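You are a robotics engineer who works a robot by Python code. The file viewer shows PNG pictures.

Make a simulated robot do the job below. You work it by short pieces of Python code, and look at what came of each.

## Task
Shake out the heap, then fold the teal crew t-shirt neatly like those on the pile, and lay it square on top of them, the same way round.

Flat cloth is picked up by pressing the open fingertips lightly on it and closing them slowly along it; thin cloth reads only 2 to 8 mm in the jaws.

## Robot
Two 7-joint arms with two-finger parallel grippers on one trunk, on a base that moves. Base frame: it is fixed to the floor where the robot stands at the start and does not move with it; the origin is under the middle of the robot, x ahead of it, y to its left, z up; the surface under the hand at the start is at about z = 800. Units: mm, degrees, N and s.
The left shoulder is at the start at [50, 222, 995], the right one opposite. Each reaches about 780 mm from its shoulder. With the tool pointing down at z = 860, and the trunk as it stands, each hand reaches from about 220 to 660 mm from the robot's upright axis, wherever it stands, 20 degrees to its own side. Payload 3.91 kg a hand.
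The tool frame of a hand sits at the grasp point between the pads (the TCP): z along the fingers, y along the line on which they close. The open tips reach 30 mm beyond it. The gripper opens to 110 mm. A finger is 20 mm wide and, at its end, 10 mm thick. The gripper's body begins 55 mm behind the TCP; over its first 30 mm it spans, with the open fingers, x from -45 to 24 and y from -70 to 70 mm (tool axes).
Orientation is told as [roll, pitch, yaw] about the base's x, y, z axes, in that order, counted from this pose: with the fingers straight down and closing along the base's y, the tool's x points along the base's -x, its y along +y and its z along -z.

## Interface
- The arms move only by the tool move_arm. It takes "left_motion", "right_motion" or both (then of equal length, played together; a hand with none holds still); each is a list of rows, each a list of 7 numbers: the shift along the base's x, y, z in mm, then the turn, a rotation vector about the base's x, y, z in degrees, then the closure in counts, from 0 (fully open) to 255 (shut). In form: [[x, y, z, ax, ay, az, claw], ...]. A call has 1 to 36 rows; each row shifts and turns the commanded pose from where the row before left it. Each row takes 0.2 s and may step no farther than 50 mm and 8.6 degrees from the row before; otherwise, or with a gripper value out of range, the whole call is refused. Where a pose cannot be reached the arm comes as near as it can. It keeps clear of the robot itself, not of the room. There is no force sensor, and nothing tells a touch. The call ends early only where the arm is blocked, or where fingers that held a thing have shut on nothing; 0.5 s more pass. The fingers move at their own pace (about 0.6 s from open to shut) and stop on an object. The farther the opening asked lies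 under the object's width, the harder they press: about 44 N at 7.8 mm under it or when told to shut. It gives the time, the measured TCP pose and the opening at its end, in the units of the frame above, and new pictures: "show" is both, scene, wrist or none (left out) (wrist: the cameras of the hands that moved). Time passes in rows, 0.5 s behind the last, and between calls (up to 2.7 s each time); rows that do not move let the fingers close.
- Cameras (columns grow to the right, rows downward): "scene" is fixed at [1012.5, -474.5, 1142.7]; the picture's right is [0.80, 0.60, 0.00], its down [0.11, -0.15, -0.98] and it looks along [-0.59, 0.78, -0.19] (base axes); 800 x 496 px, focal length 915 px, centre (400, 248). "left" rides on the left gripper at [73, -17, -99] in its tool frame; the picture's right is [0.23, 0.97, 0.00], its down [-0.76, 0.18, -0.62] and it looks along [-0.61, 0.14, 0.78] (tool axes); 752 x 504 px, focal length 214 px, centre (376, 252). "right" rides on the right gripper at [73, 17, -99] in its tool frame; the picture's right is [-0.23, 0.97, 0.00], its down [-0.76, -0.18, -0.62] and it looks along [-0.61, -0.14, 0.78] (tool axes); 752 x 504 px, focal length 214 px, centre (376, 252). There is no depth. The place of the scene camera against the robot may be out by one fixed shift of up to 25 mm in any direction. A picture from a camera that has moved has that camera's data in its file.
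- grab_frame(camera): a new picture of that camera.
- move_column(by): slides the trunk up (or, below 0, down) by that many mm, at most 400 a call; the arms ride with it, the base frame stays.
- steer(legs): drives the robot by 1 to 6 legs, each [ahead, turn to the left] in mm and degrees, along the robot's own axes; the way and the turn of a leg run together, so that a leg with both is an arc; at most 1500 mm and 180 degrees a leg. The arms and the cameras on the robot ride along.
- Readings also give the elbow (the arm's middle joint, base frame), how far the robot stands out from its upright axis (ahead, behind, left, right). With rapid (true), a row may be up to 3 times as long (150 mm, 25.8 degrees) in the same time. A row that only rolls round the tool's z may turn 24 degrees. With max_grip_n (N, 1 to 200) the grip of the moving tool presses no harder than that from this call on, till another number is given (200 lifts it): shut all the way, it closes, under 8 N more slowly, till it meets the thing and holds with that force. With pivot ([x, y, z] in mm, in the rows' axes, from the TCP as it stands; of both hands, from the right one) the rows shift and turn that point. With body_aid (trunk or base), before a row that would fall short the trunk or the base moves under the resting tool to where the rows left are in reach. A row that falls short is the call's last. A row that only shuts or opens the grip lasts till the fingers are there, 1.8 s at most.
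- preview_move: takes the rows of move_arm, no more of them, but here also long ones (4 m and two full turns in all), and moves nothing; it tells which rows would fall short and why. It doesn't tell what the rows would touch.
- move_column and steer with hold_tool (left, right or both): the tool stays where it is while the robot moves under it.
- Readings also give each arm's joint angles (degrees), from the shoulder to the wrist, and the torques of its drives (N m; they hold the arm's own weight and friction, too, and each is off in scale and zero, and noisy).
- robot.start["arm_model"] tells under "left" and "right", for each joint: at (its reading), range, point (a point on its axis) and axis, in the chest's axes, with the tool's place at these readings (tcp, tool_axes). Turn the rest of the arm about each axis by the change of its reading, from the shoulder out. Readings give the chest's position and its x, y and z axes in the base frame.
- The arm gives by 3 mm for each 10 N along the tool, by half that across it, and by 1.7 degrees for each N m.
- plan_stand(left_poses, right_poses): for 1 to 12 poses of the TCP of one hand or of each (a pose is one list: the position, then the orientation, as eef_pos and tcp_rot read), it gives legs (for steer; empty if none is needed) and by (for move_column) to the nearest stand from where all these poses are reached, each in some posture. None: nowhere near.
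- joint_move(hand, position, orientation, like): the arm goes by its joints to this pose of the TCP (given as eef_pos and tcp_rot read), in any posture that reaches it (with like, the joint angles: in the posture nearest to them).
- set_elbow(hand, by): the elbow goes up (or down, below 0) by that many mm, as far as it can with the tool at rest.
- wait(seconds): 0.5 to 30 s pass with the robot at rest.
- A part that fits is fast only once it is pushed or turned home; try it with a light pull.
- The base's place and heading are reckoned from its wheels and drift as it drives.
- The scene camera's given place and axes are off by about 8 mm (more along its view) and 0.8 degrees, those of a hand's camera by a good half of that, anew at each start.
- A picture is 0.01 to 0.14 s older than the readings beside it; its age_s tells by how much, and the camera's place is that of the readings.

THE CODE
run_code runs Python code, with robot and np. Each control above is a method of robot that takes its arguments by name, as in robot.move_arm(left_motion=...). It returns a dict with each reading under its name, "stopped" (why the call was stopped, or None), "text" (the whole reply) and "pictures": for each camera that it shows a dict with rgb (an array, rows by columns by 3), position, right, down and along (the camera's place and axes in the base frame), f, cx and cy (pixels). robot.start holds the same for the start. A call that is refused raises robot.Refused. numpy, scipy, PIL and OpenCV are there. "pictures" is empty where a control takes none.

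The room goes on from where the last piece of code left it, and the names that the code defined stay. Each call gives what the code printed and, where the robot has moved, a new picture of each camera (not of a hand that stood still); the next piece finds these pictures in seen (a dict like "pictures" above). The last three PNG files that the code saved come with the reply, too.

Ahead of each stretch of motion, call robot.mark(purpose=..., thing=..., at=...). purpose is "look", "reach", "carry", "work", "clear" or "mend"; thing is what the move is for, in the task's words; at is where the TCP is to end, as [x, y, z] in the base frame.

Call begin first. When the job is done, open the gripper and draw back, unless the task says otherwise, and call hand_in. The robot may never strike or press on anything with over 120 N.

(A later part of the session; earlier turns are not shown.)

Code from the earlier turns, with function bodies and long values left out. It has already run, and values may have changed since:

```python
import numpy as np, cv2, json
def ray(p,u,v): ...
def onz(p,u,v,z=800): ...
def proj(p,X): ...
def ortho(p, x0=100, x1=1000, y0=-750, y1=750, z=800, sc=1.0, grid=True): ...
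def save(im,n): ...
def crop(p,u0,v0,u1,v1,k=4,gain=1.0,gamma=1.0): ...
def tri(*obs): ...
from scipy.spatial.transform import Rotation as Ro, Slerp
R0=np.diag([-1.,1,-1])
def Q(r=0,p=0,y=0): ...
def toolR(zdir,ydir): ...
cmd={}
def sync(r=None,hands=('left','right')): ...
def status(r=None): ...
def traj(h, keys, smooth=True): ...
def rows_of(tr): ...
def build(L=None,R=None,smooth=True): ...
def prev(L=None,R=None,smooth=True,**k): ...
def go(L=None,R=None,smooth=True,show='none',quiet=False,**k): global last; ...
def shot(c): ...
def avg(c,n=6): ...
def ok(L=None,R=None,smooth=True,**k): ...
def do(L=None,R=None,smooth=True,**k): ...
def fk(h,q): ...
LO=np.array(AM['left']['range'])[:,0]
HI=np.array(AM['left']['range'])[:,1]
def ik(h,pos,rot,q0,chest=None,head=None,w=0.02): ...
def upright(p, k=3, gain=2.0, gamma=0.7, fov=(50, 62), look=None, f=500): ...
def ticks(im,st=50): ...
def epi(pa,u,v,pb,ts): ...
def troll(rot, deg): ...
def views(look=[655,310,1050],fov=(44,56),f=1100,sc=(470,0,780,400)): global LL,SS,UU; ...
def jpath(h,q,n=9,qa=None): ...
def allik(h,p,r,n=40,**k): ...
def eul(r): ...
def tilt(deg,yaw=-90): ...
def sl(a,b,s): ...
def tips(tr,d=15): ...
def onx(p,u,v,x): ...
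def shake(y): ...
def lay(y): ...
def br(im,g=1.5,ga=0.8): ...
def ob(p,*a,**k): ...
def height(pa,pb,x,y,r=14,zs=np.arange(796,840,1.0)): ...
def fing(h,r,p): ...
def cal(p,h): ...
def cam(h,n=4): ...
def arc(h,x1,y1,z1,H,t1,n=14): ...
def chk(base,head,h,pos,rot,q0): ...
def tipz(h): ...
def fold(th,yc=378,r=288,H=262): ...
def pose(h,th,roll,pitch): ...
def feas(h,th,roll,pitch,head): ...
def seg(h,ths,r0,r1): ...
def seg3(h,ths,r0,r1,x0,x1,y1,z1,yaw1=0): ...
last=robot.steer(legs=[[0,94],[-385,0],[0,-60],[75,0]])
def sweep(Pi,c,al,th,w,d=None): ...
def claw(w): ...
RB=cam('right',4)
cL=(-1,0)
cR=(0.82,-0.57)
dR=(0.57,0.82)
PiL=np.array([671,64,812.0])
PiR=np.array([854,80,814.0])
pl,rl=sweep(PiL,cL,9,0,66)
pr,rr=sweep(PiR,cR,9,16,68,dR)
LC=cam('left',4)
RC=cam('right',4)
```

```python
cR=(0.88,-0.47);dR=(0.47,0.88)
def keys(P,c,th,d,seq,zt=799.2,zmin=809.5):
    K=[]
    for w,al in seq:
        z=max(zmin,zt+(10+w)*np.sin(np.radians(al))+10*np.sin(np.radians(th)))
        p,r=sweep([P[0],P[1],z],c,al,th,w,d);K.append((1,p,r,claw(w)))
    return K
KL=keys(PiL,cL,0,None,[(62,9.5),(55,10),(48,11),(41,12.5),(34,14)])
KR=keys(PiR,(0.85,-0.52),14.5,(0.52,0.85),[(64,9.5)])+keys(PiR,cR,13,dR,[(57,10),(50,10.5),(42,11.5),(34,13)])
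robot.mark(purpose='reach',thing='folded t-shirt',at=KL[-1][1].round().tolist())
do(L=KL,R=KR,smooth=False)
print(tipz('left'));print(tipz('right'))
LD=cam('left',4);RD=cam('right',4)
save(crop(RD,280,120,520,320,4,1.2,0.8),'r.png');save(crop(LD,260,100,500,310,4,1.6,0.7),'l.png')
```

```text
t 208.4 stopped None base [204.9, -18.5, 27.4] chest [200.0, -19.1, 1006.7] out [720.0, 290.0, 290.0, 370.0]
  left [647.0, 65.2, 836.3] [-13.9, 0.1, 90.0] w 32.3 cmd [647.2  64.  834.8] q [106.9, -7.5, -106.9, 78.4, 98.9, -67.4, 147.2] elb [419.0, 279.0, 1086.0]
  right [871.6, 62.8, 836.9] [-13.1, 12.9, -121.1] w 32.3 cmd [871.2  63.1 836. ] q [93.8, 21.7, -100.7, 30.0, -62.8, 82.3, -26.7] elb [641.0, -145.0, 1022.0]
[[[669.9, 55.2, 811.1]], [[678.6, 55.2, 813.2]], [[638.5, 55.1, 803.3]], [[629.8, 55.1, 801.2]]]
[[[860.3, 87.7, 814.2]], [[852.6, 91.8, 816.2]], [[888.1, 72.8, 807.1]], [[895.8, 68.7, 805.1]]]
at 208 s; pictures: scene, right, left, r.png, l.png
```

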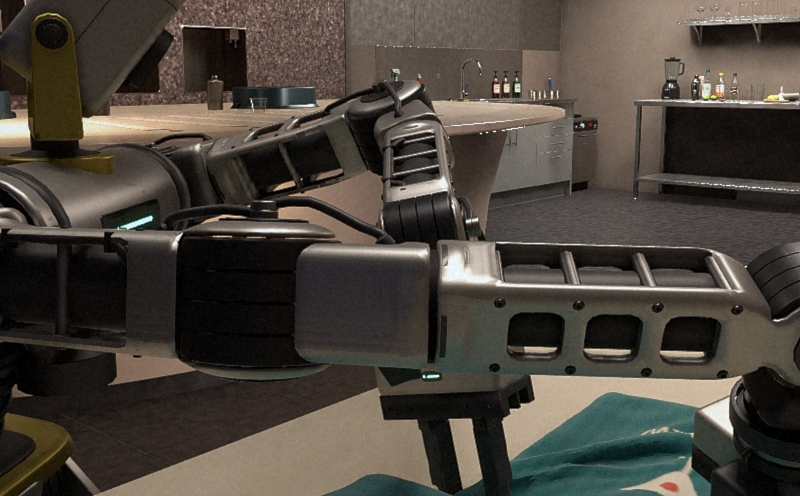

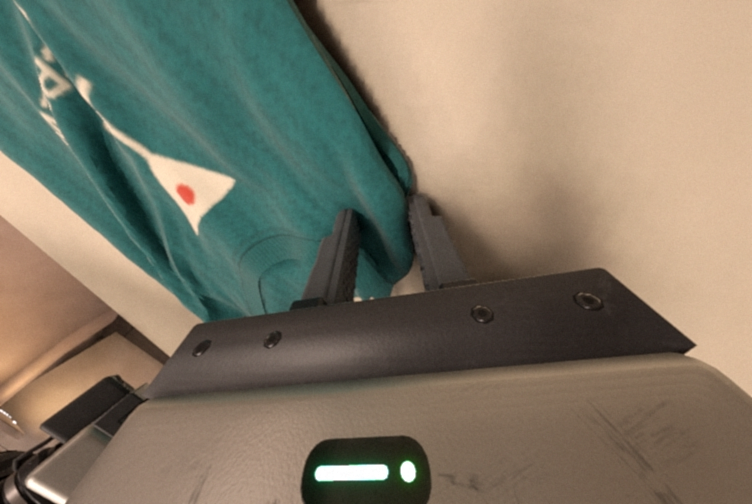

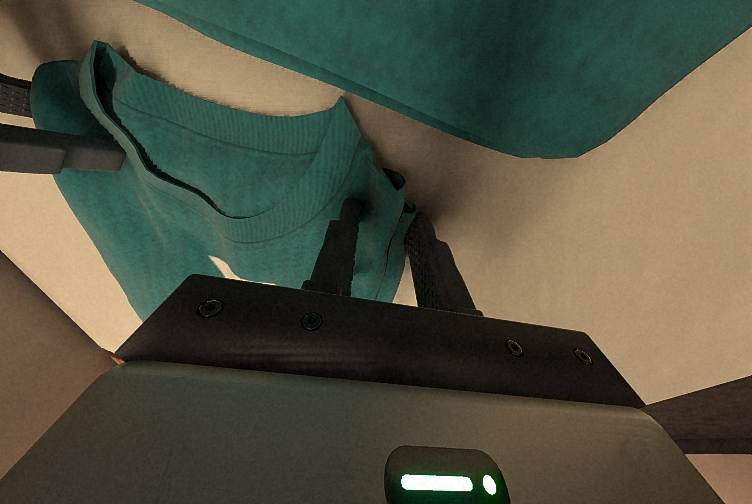

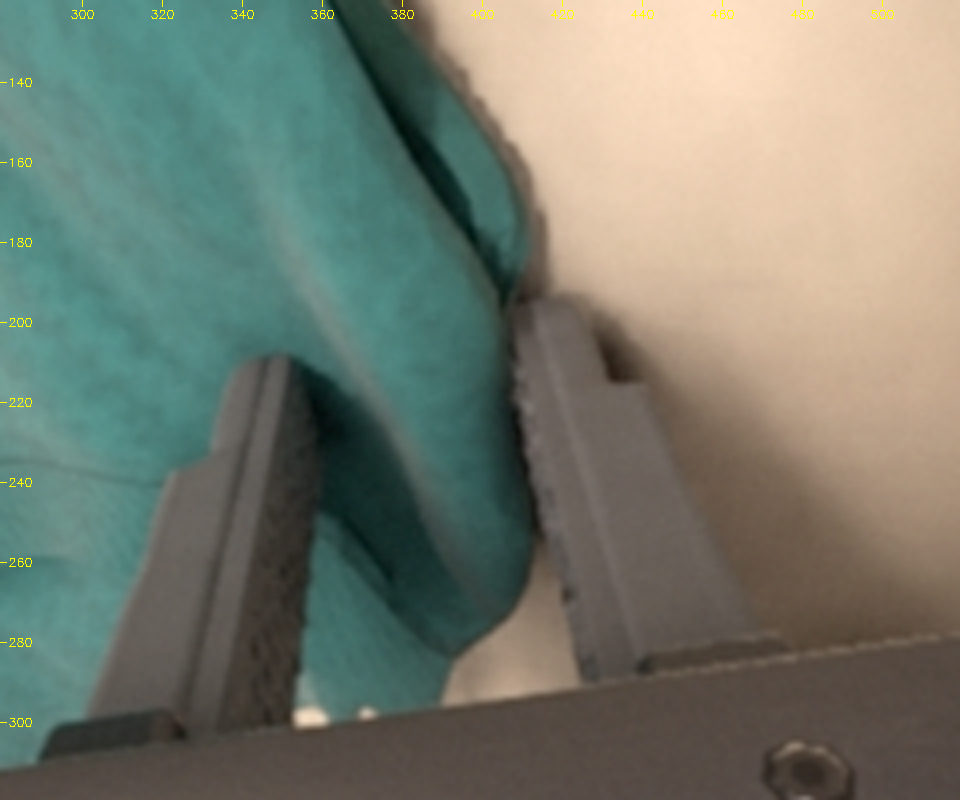

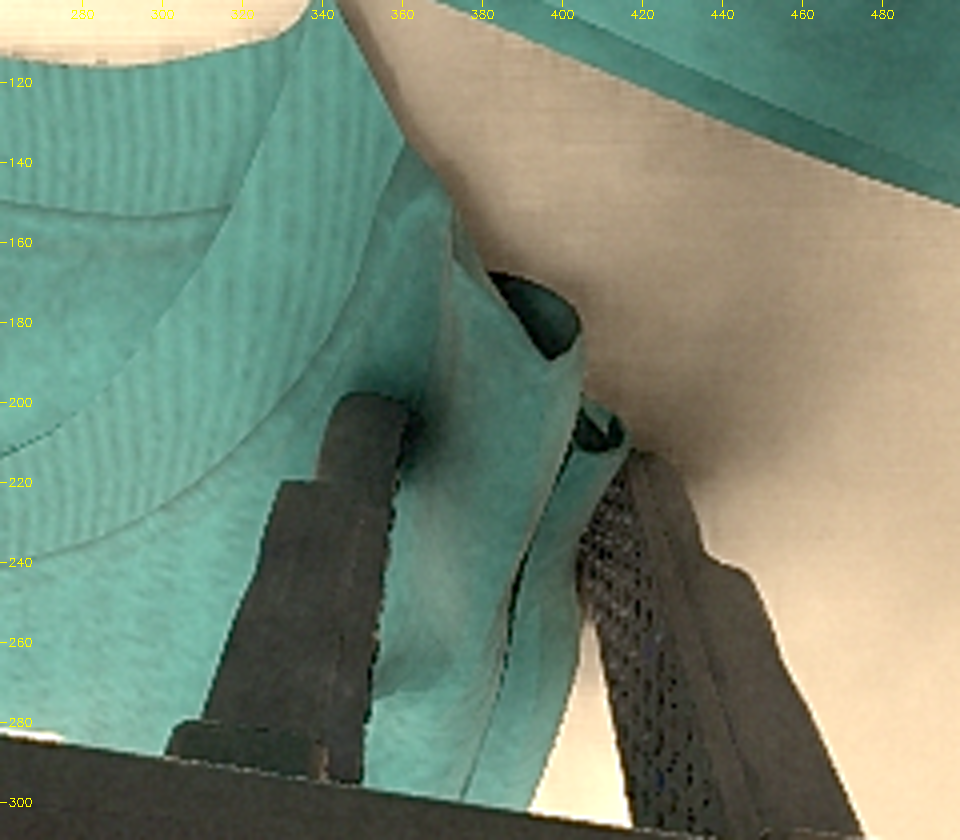

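```python
KL=keys(PiL,cL,0,None,[(28,15.5),(22,17.5),(16,19),(10,20),(5,20)],zmin=809)
KR=keys(PiR,cR,13,dR,[(28,14),(22,15.5),(16,17),(10,17),(5,17)],zmin=809.5)
KL[-1]=KL[-1][:3]+(255,);KR[-1]=KR[-1][:3]+(255,)
KL.append((1,None,None,255));KR.append((1,None,None,255))
do(L=KL,R=KR,smooth=False)
print(tipz('left'));print(tipz('right'))
LD=cam('left',4);RD=cam('right',4)
save(crop(RD,280,120,520,320,4,1.2,0.8),'r.png');save(crop(LD,260,100,500,310,4,1.6,0.7),'l.png')
```

```text
t 209.8 stopped None base [204.9, -18.5, 27.4] chest [200.0, -19.2, 1006.7] out [720.0, 290.0, 290.0, 370.0]
  left [657.6, 65.0, 837.7] [-20.2, 0.0, 90.1] w 6.5 cmd [658.4  64.  836.3] q [108.8, -7.2, -109.3, 81.4, 94.1, -61.8, 151.9] elb [416.0, 280.0, 1095.0]
  right [860.9, 68.6, 837.5] [-17.5, 12.4, -122.1] w 6.5 cmd [860.5  68.9 836.7] q [93.0, 21.1, -99.1, 28.6, -60.6, 84.8, -26.6] elb [640.0, -141.0, 1018.0]
[[[671.0, 55.0, 810.7]], [[679.5, 55.0, 813.8]], [[664.9, 55.0, 808.4]], [[656.5, 55.0, 805.3]]]
[[[859.0, 88.3, 812.7]], [[851.4, 92.4, 815.3]], [[864.5, 85.4, 810.7]], [[872.0, 81.3, 808.1]]]
at 210 s; pictures: scene, right, left, r.png, l.png
```

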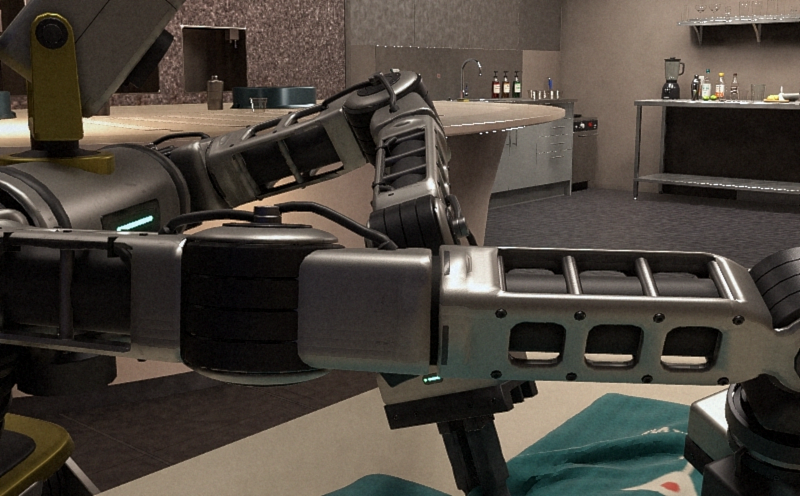

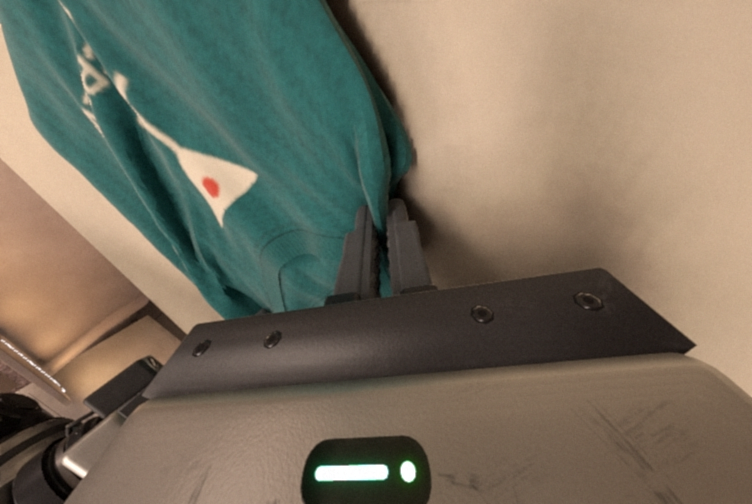

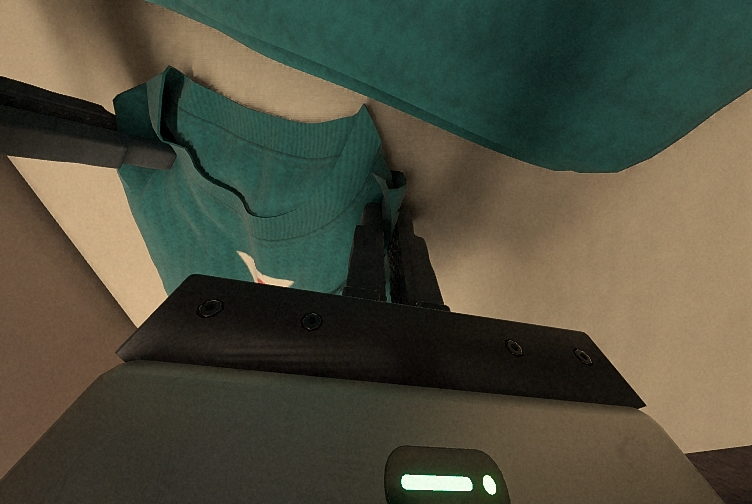

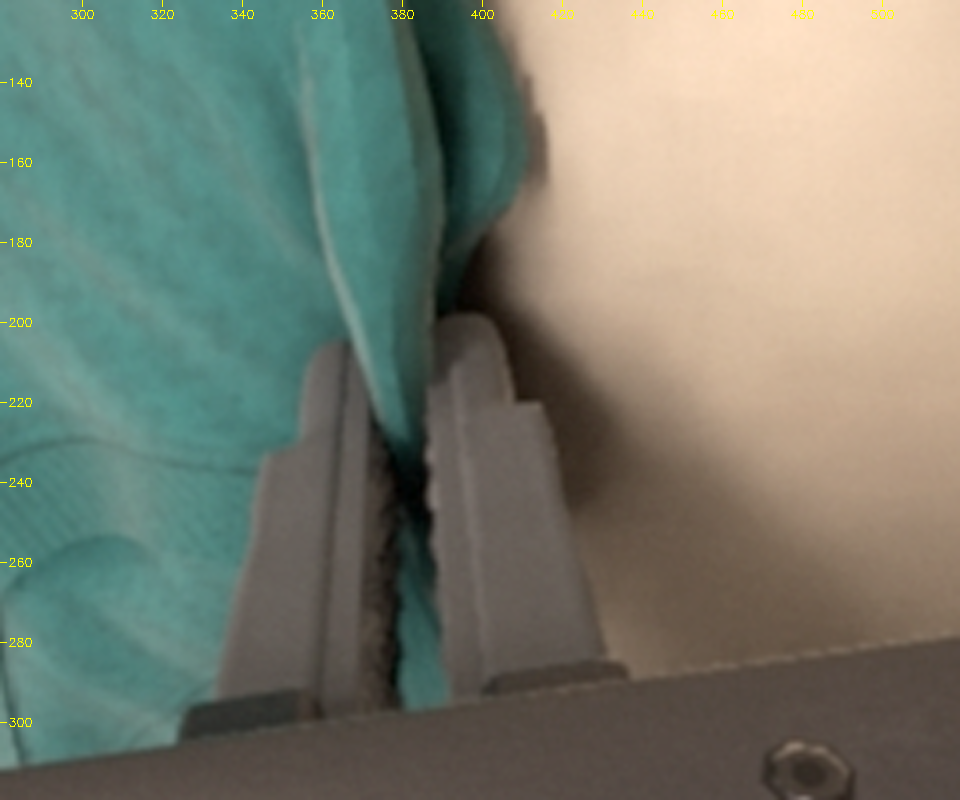

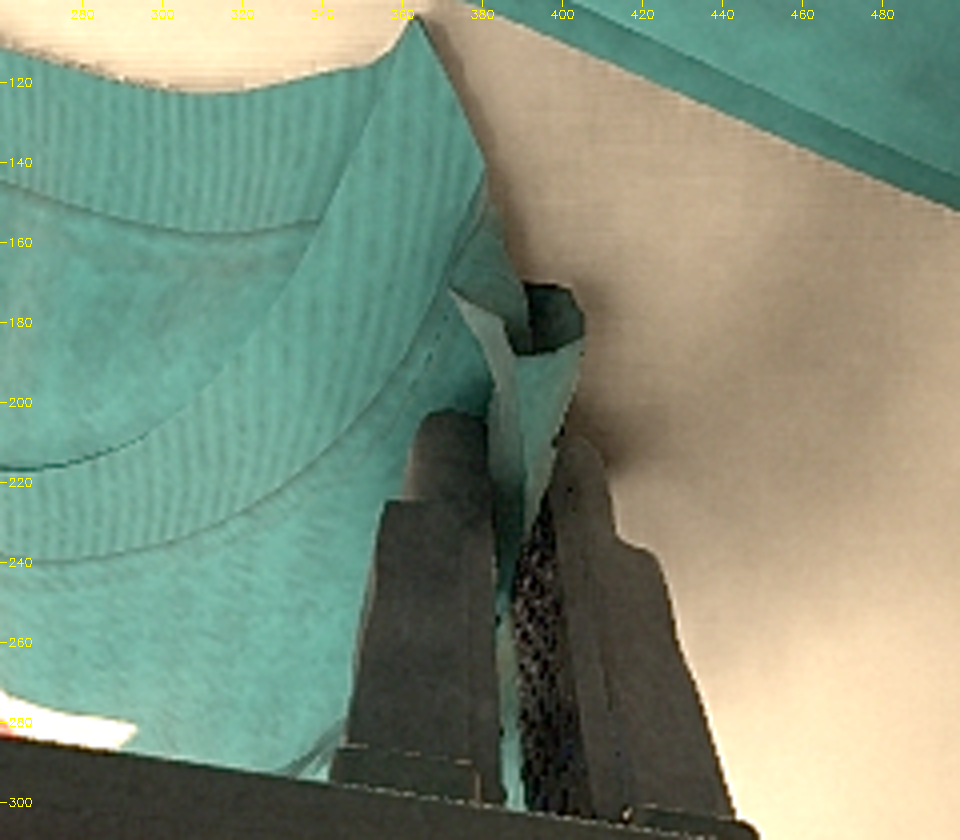

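```python
print(last["left joints allow a turn about the tool's z of"],last["right joints allow a turn about the tool's z of"])
G0={h:(cmd[h][0].copy(),cmd[h][1]) for h in cmd}
def tipof(h,p=None,r=None):
    p=cmd[h][0] if p is None else p;r=cmd[h][1] if r is None else r
    return p+r.as_matrix()@R0@np.array([0,0,30.])
T0={h:tipof(h) for h in cmd};print(T0,np.linalg.norm(T0['left']-T0['right']))
def RZ(a): return Ro.from_euler('z',a,degrees=True)
def pose(h,C,yaw,lean=0,ldir=0,untilt=0,spread=0,dyaw=0):
    # C: midpoint of both tips; yaw: turn of the pack; lean: fingers lean towards base direction ldir (deg)
    mid=(T0['left']+T0['right'])/2;off=T0[h]-mid;off[2]=0;off*=1+spread/2/np.linalg.norm(off)
    tip=np.array(C,float)+RZ(yaw).apply(off)
    r=G0[h][1]
    if untilt:
        z=(r.as_matrix()@R0)[:,2];ax=np.cross(z,[0,0,-1]);an=np.degrees(np.arcsin(np.linalg.norm(ax)))
        r=Ro.from_rotvec(ax/np.linalg.norm(ax)*an*untilt,degrees=True)*r
    r=RZ(yaw+dyaw)*r
    if lean:
        d=np.array([np.cos(np.radians(ldir)),np.sin(np.radians(ldir)),0]);r=Ro.from_rotvec(np.cross([0,0,-1],d)*lean,degrees=True)*r
    return tip-r.as_matrix()@R0@np.array([0,0,30.]),r
q={h:last[h+'_joint angles'] for h in cmd}
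def chain(steps,q=None):
    q=dict(q or {h:last[h+'_joint angles'] for h in cmd})
    for C,yaw,kl,kr,chest,head in steps:
        out=[]
        for h,k in(('left',kl),('right',kr)):
            p,r=pose(h,C,yaw,**k);s=ik(h,p,r,q[h],chest=chest,head=head);q[h]=s[0];out.append('%s %s e%.1f elb%s'%(h[0],s[0].astype(int),s[1],s[2].astype(int)))
        print(C,yaw,' | '.join(out))
    return q
ch=[200,-19,1006]
chain([((762,90,880),0,{},{},ch,27.4),((750,130,960),-5,dict(untilt=.5),dict(lean=10,ldir=20),ch,27.4),((720,160,1060),-15,dict(untilt=1,lean=10,ldir=20),dict(lean=20,ldir=20),ch,27.4),((680,150,1150),-30,dict(untilt=1,lean=25,ldir=20),dict(lean=30,ldir=20),ch,27.4),((650,130,1190),-50,dict(untilt=1,lean=35,ldir=20),dict(lean=35,ldir=20),ch,27.4)])
```

```text
[320.0, -20.0] [200.0, -140.0]
{'left': array([668.65076845,  64.        , 808.14494964]), 'right': array([856.10883206,  78.87369197, 808.76907074])} 188.04824341460758
(762, 90, 880) 0 l [ 114   -3 -103   80  100  -69  146] e0.0 elb[ 400  294 1125] | r [ 98   9 -99   8 -60  96 -31] e1.1 elb[ 621  -84 1046]
(750, 130, 960) -5 l [117   0 -96  67 112 -87 125] e0.0 elb[ 388  304 1140] | r [109  21 -98  40 -63  84 -10] e0.0 elb[ 628 -147 1095]
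(720, 160, 1060) -15 l [ 126    3  -92   61  114 -101  108] e0.0 elb[ 359  306 1182] | r [121  26 -98  58 -68  78  12] e0.0 elb[ 611 -185 1145]
(680, 150, 1150) -30 l [ 136   10  -87   70  109 -101   96] e0.0 elb[ 308  324 1221] | r [134  36 -98  79 -76  75  38] e0.0 elb[ 582 -248 1181]
(650, 130, 1190) -50 l [140  14 -84  75 104 -99  78] e0.0 elb[ 285  332 1233] | r [145  43 -98  96 -83  77  68] e0.0 elb[ 554 -300 1192]
at 210 s; pictures: none, as the robot has not moved
```

```python
def both(steps):
    L=[];R=[]
    for n,C,yaw,kl,kr in steps:
        p,r=pose('left',C,yaw,**kl);L.append((n,p,r,None))
        p,r=pose('right',C,yaw,**kr);R.append((n,p,r,None))
    return dict(L=L,R=R)
K=both([(3,(761,78,840),0,{},dict(lean=2,ldir=20)),(4,(757,105,905),0,dict(untilt=.3),dict(lean=6,ldir=20))])
robot.mark(purpose='carry',thing='folded t-shirt',at=[734,-138,880])
do(**K)
LD=cam('left',4);RD=cam('right',4)
save(br(LD['rgb']),'l.png');save(RD['rgb'],'r.png')
```

```text
t 211.7 stopped None base [204.9, -18.5, 27.4] chest [200.3, -19.2, 1005.5] out [720.0, 290.0, 290.0, 360.0]
  left [656.2, 98.5, 935.5] [-14.2, 0.1, 89.7] w 6.5 cmd [656.   97.6 934.1] q [115.5, -2.9, -100.9, 74.0, 107.5, -76.3, 137.4] elb [397.0, 294.0, 1130.0]
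  right [852.7, 101.3, 933.5] [-13.7, 16.9, -121.0] w 6.5 cmd [852.3 101.5 932.9] q [102.7, 19.6, -97.9, 32.5, -62.1, 86.7, -20.1] elb [633.0, -136.0, 1066.0]
at 212 s; pictures: scene, right, left, l.png, r.png
```

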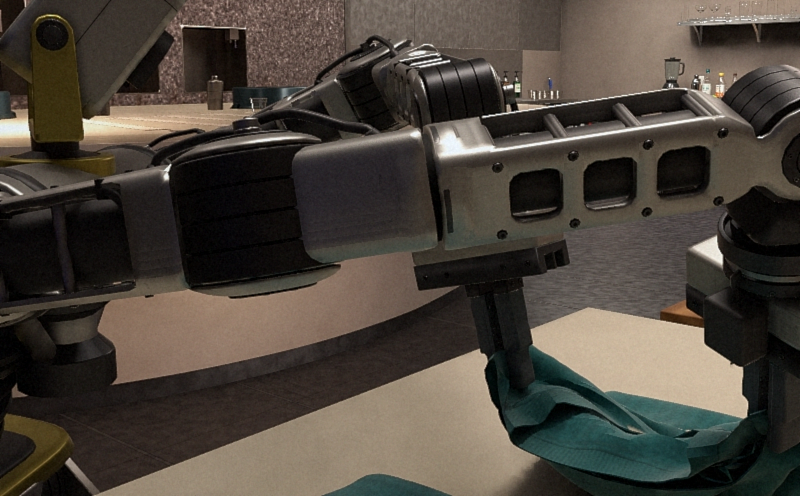

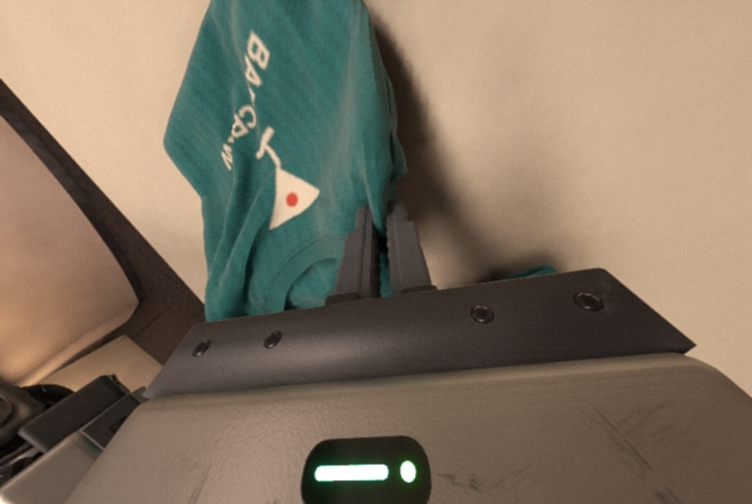

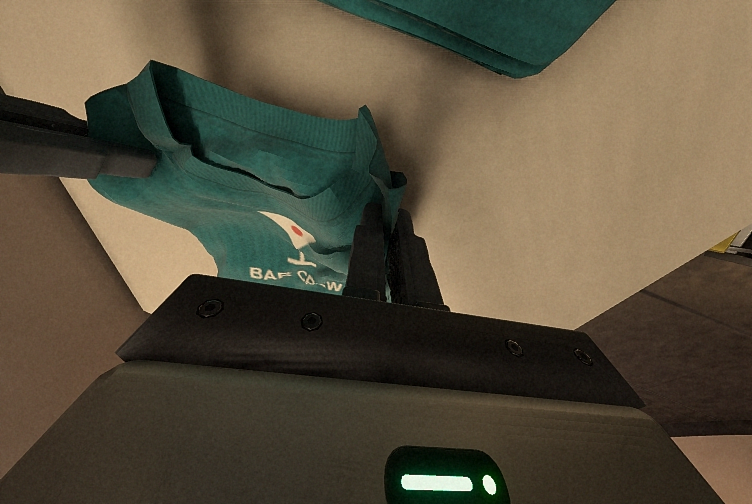

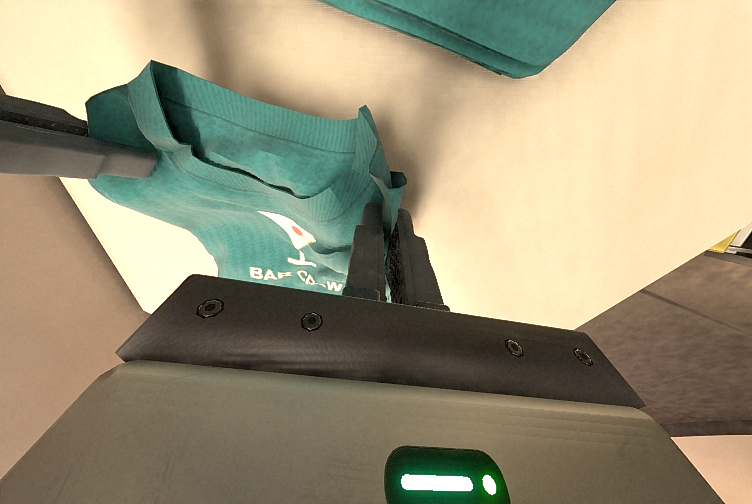

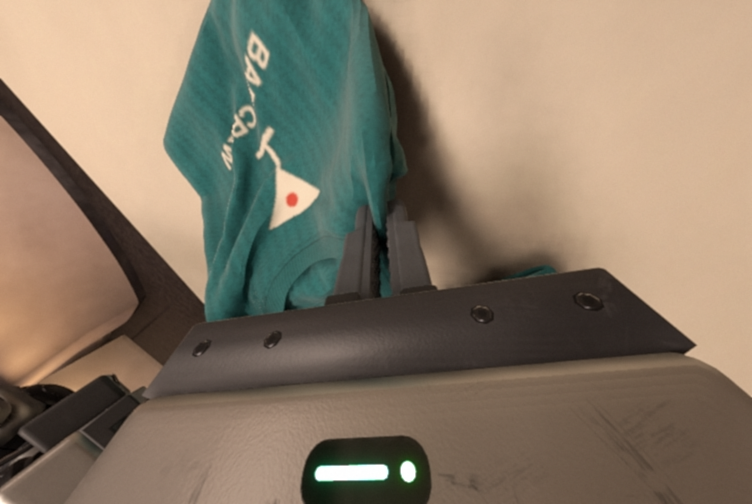

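```python
S=avg('scene',6)
save(crop(S,440,300,800,496,3,1.8,0.7),'s.png')
save(crop(RD,280,60,480,300,4,1.3,0.8),'r.png');save(crop(LD,60,40,460,310,2.6,1.8,0.7),'l.png')
```

```text
at 212 s; pictures: s.png, r.png, l.png
```

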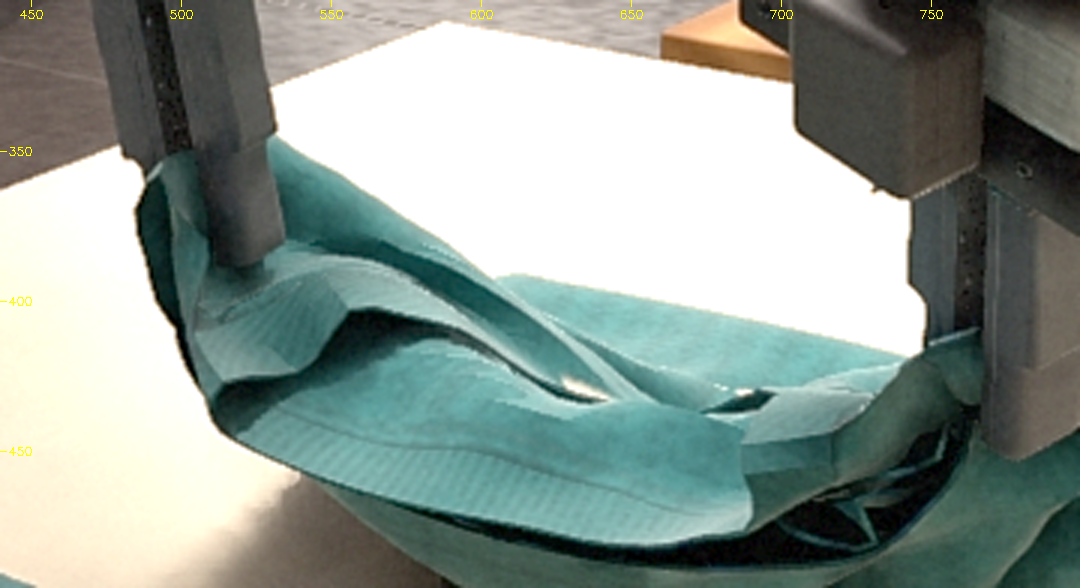

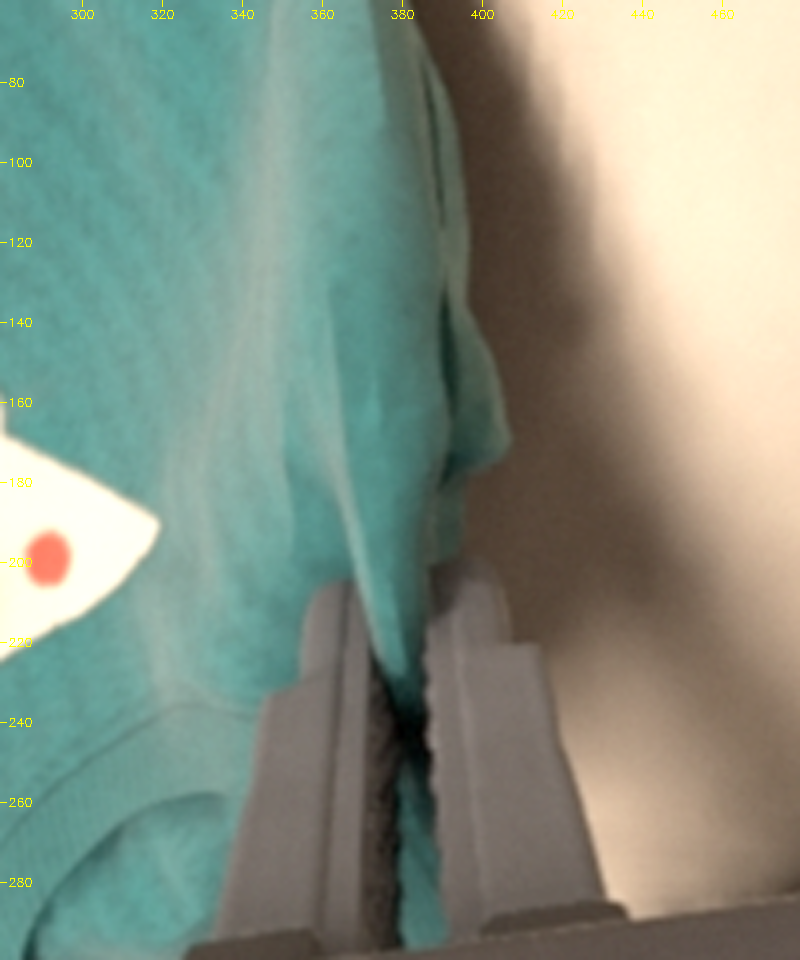

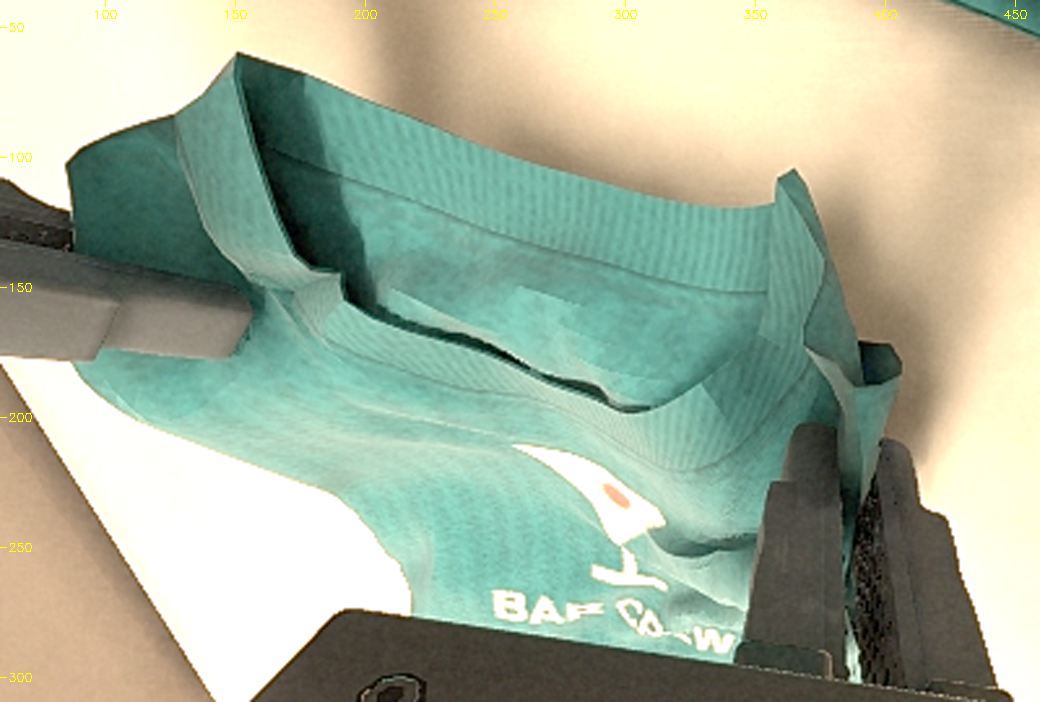

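```python
ch=[200,-19,1006]
def kk(lean,ldir,sp=12,ul=1,ur=0.5,dl=0,dr=0): return dict(untilt=ul,lean=lean+dl,ldir=ldir,spread=sp),dict(untilt=ur,lean=lean+dr,ldir=ldir,spread=sp)
q1=chain([((745,140,990),-5,*kk(8,20,8,.6,.1,dr=4),ch,27.4),((715,160,1090),-20,*kk(18,20,12,1,.3),ch,27.4),((670,150,1165),-42,*kk(28,22),ch,27.4),((650,130,1200),-61.6,*kk(33,27),ch,27.4)])
for cz in (1006,1150):
  print('chest',cz)
  c2=[254,-8,cz]
  chain([((720,-115,1200),-92.6,*kk(33,-3.6),c2,-3.6),((895,-148,1175),-92.6,*kk(45 if cz<1100 else 30,-3.6),c2,-3.6),((850,-145,1100),-92.6,*kk(35 if cz<1100 else 20,-3.6),c2,-3.6),((750,-140,990),-92.6,*kk(15,-3.6),c2,-3.6),((632,-132,870),-92.6,*kk(0,-3.6,0,0,0),c2,-3.6)],q1)
```

```text
(745, 140, 990) -5 l [123   3 -97  74 111 -85 128] e0.0 elb[ 367  315 1166] | r [112  17 -98  34 -64  86 -10] e0.0 elb[ 618 -127 1110]
(715, 160, 1090) -20 l [131   7 -92  68 113 -97 105] e0.0 elb[ 333  320 1202] | r [ 125   19 -100   47  -68   87   14] e0.0 elb[ 595 -154 1166]
(670, 150, 1165) -42 l [ 139   13  -88   71  109 -100   82] e0.0 elb[ 294  332 1227] | r [ 140   30 -102   72  -73   86   50] e0.0 elb[ 563 -228 1208]
(650, 130, 1200) -61.6 l [ 141   10  -88   65  105 -102   59] e0.0 elb[ 292  312 1239] | r [ 150   38 -101   87  -74   87   77] e0.0 elb[ 538 -283 1217]
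chest 1006
(720, -115, 1200) -92.6 l [ 141    9  -88   64  104 -102   58] e0.0 elb[ 504  224 1238] | r [ 149   38 -101   86  -74   87   76] e0.0 elb[ 409 -409 1215]
(895, -148, 1175) -92.6 l [128 -14 -97  17  93 -82  32] e0.1 elb[ 537  105 1179] | r [ 133   29 -106   63  -86   64   63] e0.0 elb[ 484 -373 1184]
(850, -145, 1100) -92.6 l [127   1 -98  51  96 -85  50] e0.0 elb[ 556  179 1182] | r [ 133   36 -108   78  -84   68   70] e0.0 elb[ 468 -405 1172]
(750, -140, 990) -92.6 l [122   9 -98  75 108 -90  66] e0.0 elb[ 571  224 1162] | r [ 132   45 -112   98  -76   76   78] e0.0 elb[ 447 -441 1151]
(632, -132, 870) -92.6 l [109  29 -97 111 109 -66  80] e0.0 elb[ 582  321 1090] | r [ 129   62 -118  131  -86   68   96] e0.0 elb[ 401 -494 1097]
chest 1150
(720, -115, 1200) -92.6 l [131  18 -93  95  98 -89  77] e0.0 elb[ 540  272 1340] | r [ 141   49 -108  114  -87   74   92] e0.0 elb[ 411 -455 1308]
(895, -148, 1175) -92.6 l [117  -6 -98  35  94 -83  42] e0.0 elb[ 578  145 1280] | r [ 122   32 -108   68  -84   65   65] e0.0 elb[ 507 -387 1285]
(850, -145, 1100) -92.6 l [113   2 -99  53  97 -85  52] e0.0 elb[ 593  182 1262] | r [ 120   36 -111   80  -82   67   71] e0.0 elb[ 500 -408 1269]
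(750, -140, 990) -92.6 l [ 108   12 -103   88   93  -78   76] e0.0 elb[ 602  236 1237] | r [ 117   49 -117  109  -94   62   89] e0.0 elb[ 465 -458 1238]
(632, -132, 870) -92.6 l [  91   28 -105  111   88  -56   83] e0.0 elb[ 597  314 1149] | r [ 104   60 -124  130 -117   55  108] e0.0 elb[ 435 -492 1180]
at 212 s; pictures: none, as the robot has not moved
```

```python
K=both([(4,(745,145,990),-2,*kk(8,20,8,.6,.1,dr=4)),(4,(718,170,1090),-10,*kk(18,20,12,1,.3,dr=3)),(4,(680,160,1165),-30,*kk(28,22)),(6,(655,130,1205),-61.6,*kk(33,27))])
do(**K)
LD=cam('left',4);RD=cam('right',4)
save(br(LD['rgb']),'l.png');save(RD['rgb'],'r.png')
```

```text
t 216.3 stopped None base [204.9, -18.5, 27.4] chest [200.4, -19.1, 1006.0] out [490.0, 290.0, 310.0, 460.0]
  left [586.1, 206.9, 1231.1] [-0.9, -33.1, 28.5] w 6.5 cmd [ 586.1  206.5 1230.2] q [140.3, 8.2, -85.6, 62.2, 102.4, -103.5, 57.2] elb [300.0, 308.0, 1236.0]
  right [693.2, 34.5, 1227.3] [-27.4, 34.2, 171.2] w 6.1 cmd [ 692.4   34.8 1227. ] q [153.0, 36.6, -107.1, 84.6, -70.2, 84.1, 74.2] elb [527.0, -283.0, 1227.0]
at 217 s; pictures: scene, right, left, l.png, r.png
```

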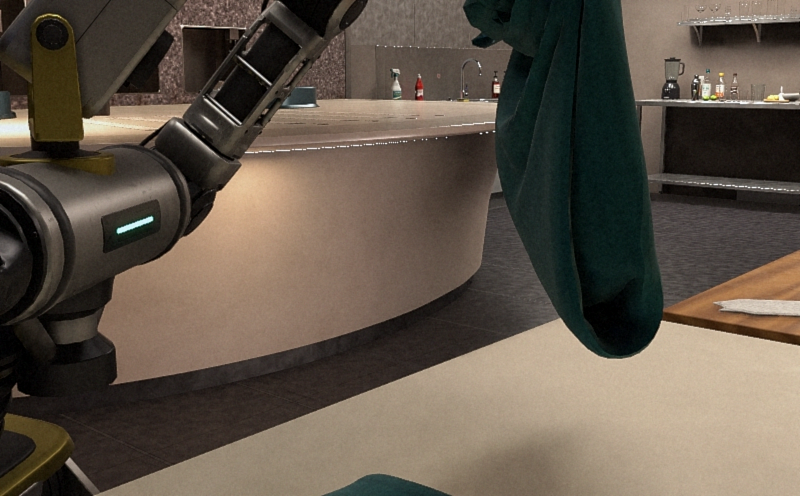

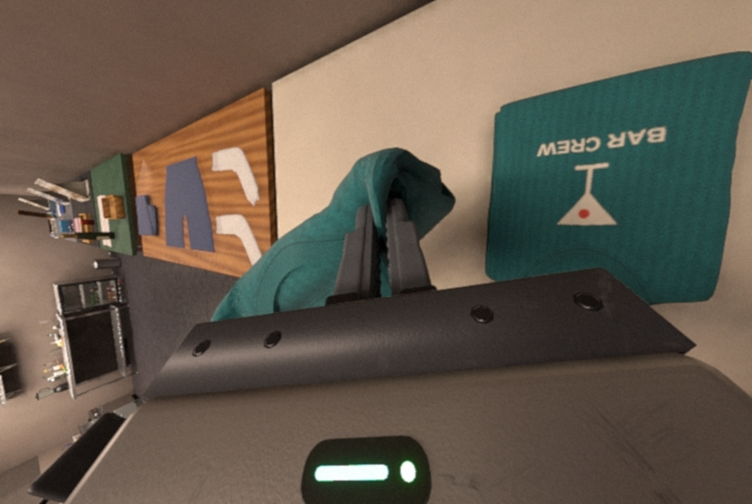

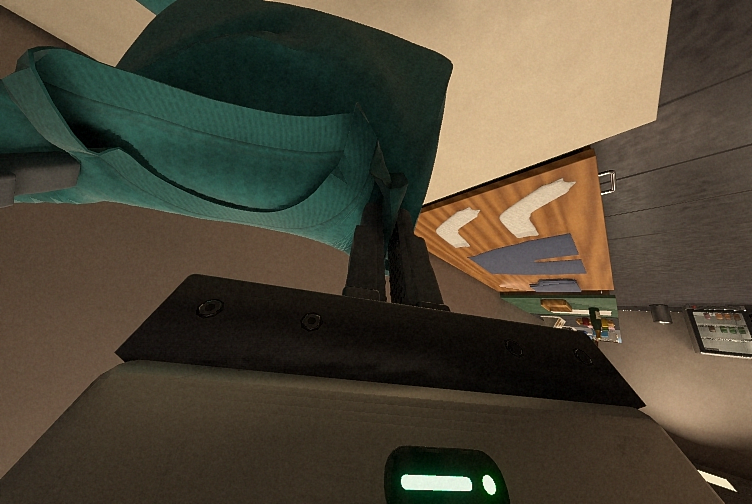

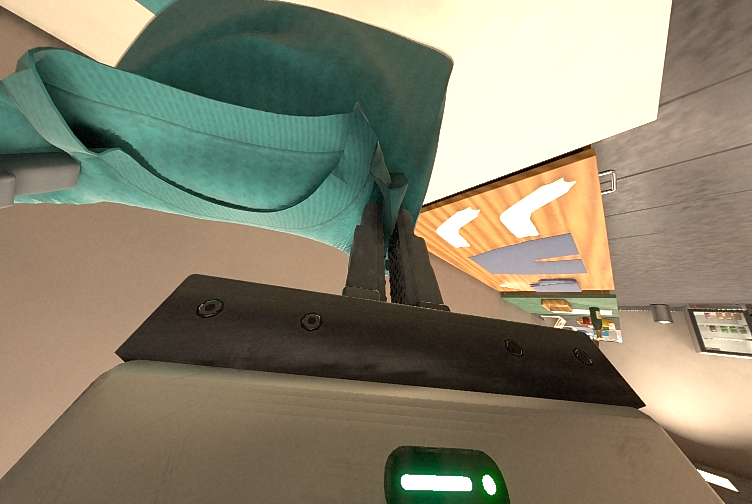

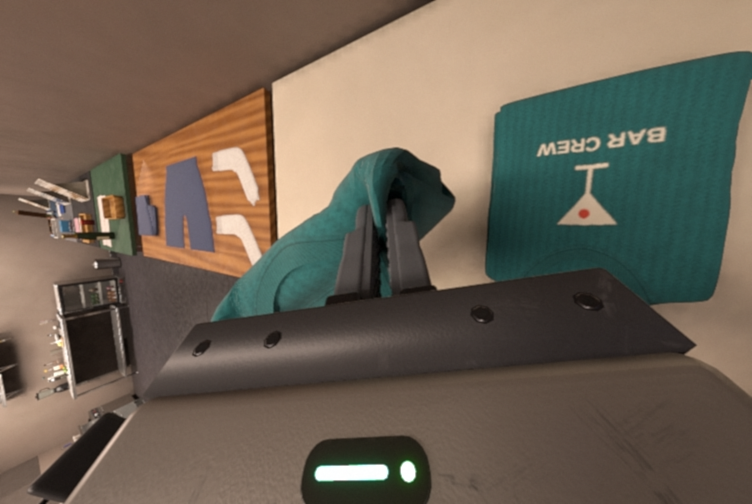

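```python
S=avg('scene',4)
save(crop(S,440,0,720,380,2.4,2.2,0.6),'s.png')
o,d=ray(S,620,358)
for y in (0,20,40,60,100,200): print(o+d*(y-o[1])/d[1])
print(tri((S,622,350),(RD,454,200)))
print(tipof('left'),tipof('right'))
save(ob(RD,500,1000,-350,150,z=855,sc=1.6),'r.png')
```

```text
[810.05457632   0.         983.12892263]
[801.53359786  20.         976.40589431]
[793.0126194   40.         969.68286598]
[784.49164094  60.         962.95983765]
[767.44968403 100.         949.51378099]
[724.84479174 200.         915.89863935]
(array([766.5,  51.7, 964.1]), array([21.2, 21.2]))
[ 600.61613026  213.94710263 1205.        ] [ 709.38386974   46.05289737 1205.        ]
at 217 s; pictures: s.png, r.png
```

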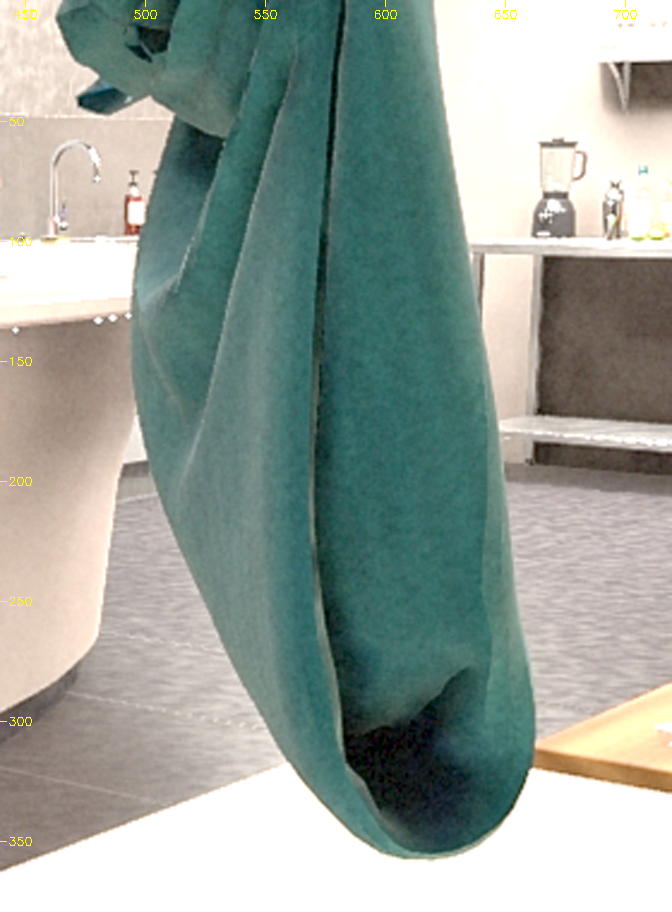

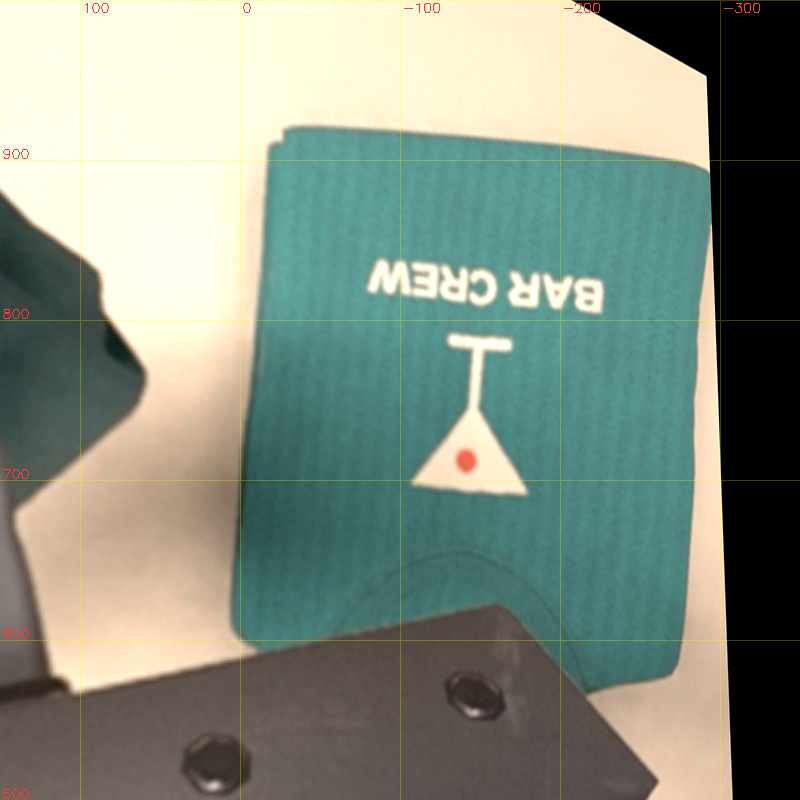

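```python
for z in (900,930,960): print(onz(LD,452,62,z),onz(RD,454,200,z))
robot.mark(purpose='carry',thing='folded t-shirt',at=[720,-115,1230])
last=robot.steer(legs=[[0,-8],[55,-23]]);sync();status()
print(last['text'][:400])
LD=cam('left',4);RD=cam('right',4)
save(br(LD['rgb']),'l.png');save(RD['rgb'],'r.png')
```

```text
[615.81896903 308.22684395 900.        ] [755.90100593  52.58148472 900.        ]
[606.18837942 294.24356414 930.        ] [751.87593498  47.5200004  930.        ]
[596.55778982 280.26028432 960.        ] [747.85086404  42.45851609 960.        ]
t 220.1 stopped None base [250.7, -10.8, -2.9] chest [253.6, -11.4, 1006.0] out [490.0, 290.0, 310.0, 450.0]
  left [700.8, -10.1, 1231.2] [-1.0, -33.1, -1.5] w 6.5 cmd [ 700.8  -10.1 1231.2] q [140.3, 8.2, -85.6, 62.2, 102.3, -103.6, 57.3] elb [504.0, 221.0, 1236.0]
  right [706.4, -212.4, 1226.6] [-27.2, 34.2, 140.7] w 6.1 cmd [ 706.4 -212.4 1226.6] q [153.0, 36.3, -107.1, 84.6, -70.3, 84.2, 74.7] elb [403.0, -403.0, 1227.0]
t: 220.1
left_eef_pos: [700.8, -10.1, 1231.2]
left_tcp_rot: [-1.0, -33.1, -1.5]
left_grip_width: 6.5
left_joint angles: [140.3, 8.2, -85.6, 62.2, 102.3, -103.6, 57.3]
left_joint torques: [9.89, 2.15, 3.67, -3.34, -0.47, 0.39, -0.1]
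left_elbow: [504.0, 221.0, 1236.0]
right_eef_pos: [706.4, -212.4, 1226.6]
right_tcp_rot: [-27.2, 34.2, 140.7]
right_grip_width: 6.1
right_joint angles: [153.0, 36.3, -1
at 221 s; pictures: scene, right, left, l.png, r.png
```

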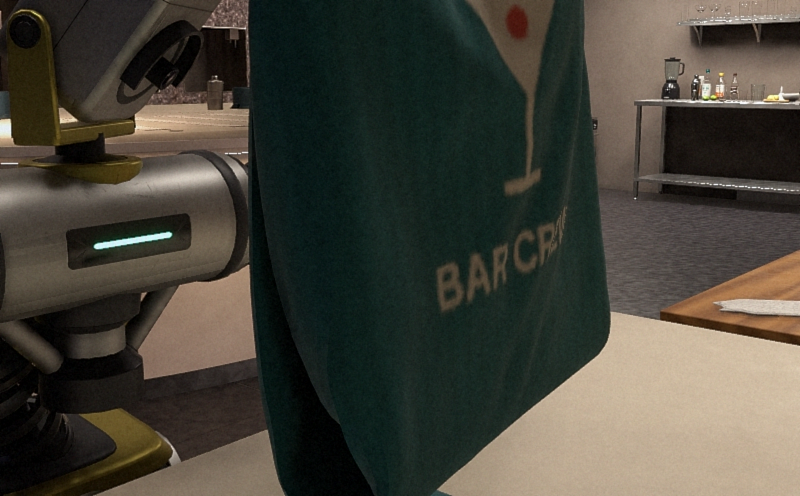

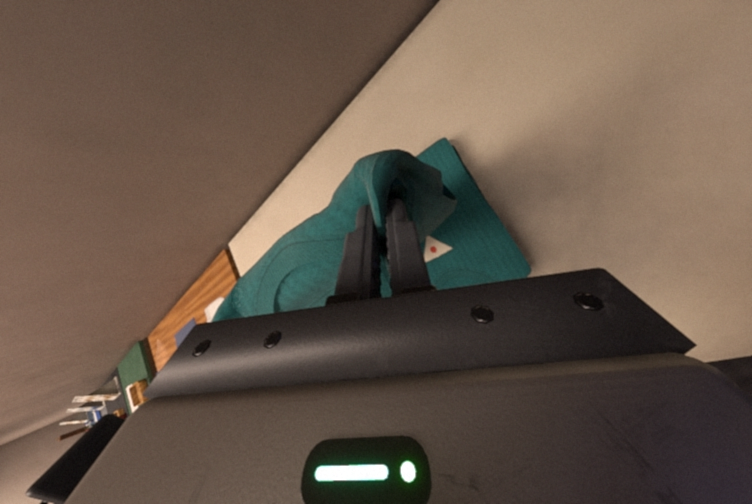

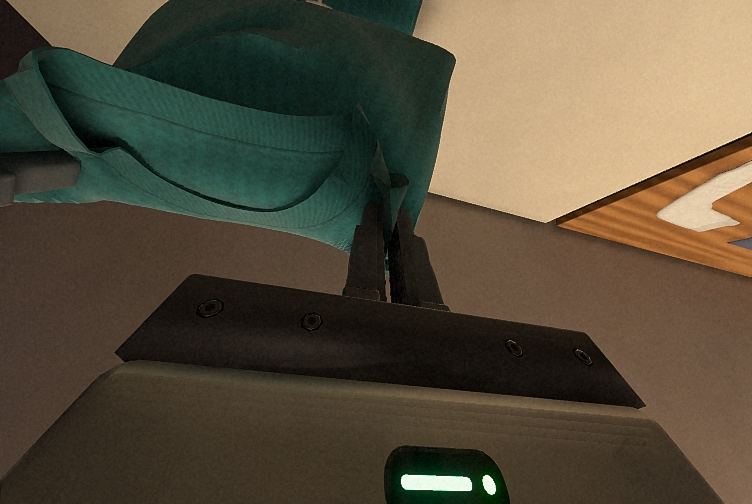

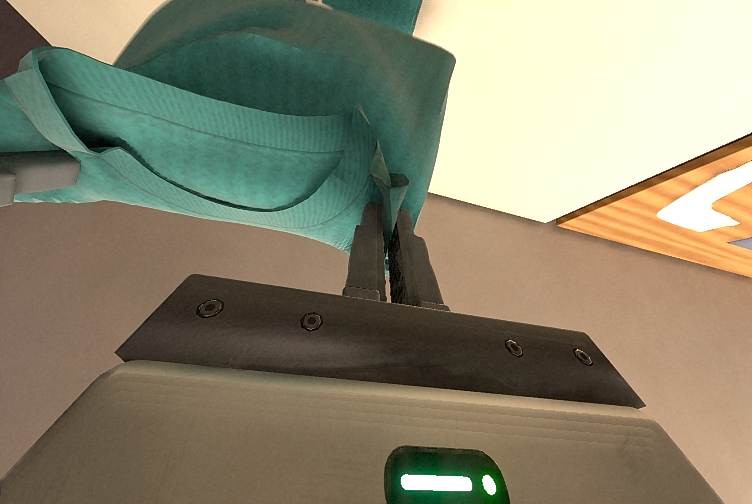

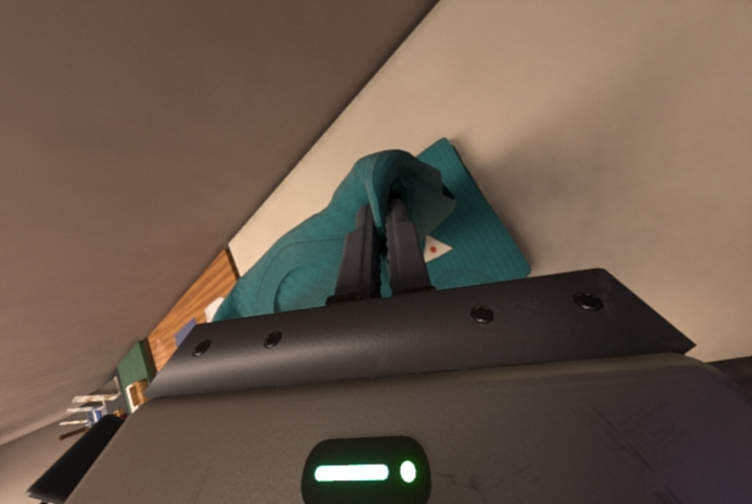

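```python
LE,RE=LD,RD;S=avg('scene',4)
save(ob(RE,500,1100,-400,100,z=855,sc=1.5),'r.png');save(ob(LE,600,1100,-300,200,z=855,sc=1.6),'l.png');save(crop(S,220,0,660,496,2,2.2,0.6),'s.png')
print(onz(RE,433,249,856),onz(RE,445,138,850),onz(RE,530,272,850))
print('left corner',tri((S,603,352),(LE,455,62)))
print(tipof('left'),tipof('right'))
```

```text
[ 715.4933662  -131.18956224  856.        ] [ 898.08097095 -279.87436557  850.        ] [ 583.10677857 -259.00934737  850.        ]
left corner (array([760.4,  60.7, 956.1]), array([12.9, 12.9]))
[ 717.16124488  -11.05218594 1206.07226616] [ 726.69140144 -211.28768734 1204.53142986]
at 224 s; pictures: r.png, l.png, s.png
```

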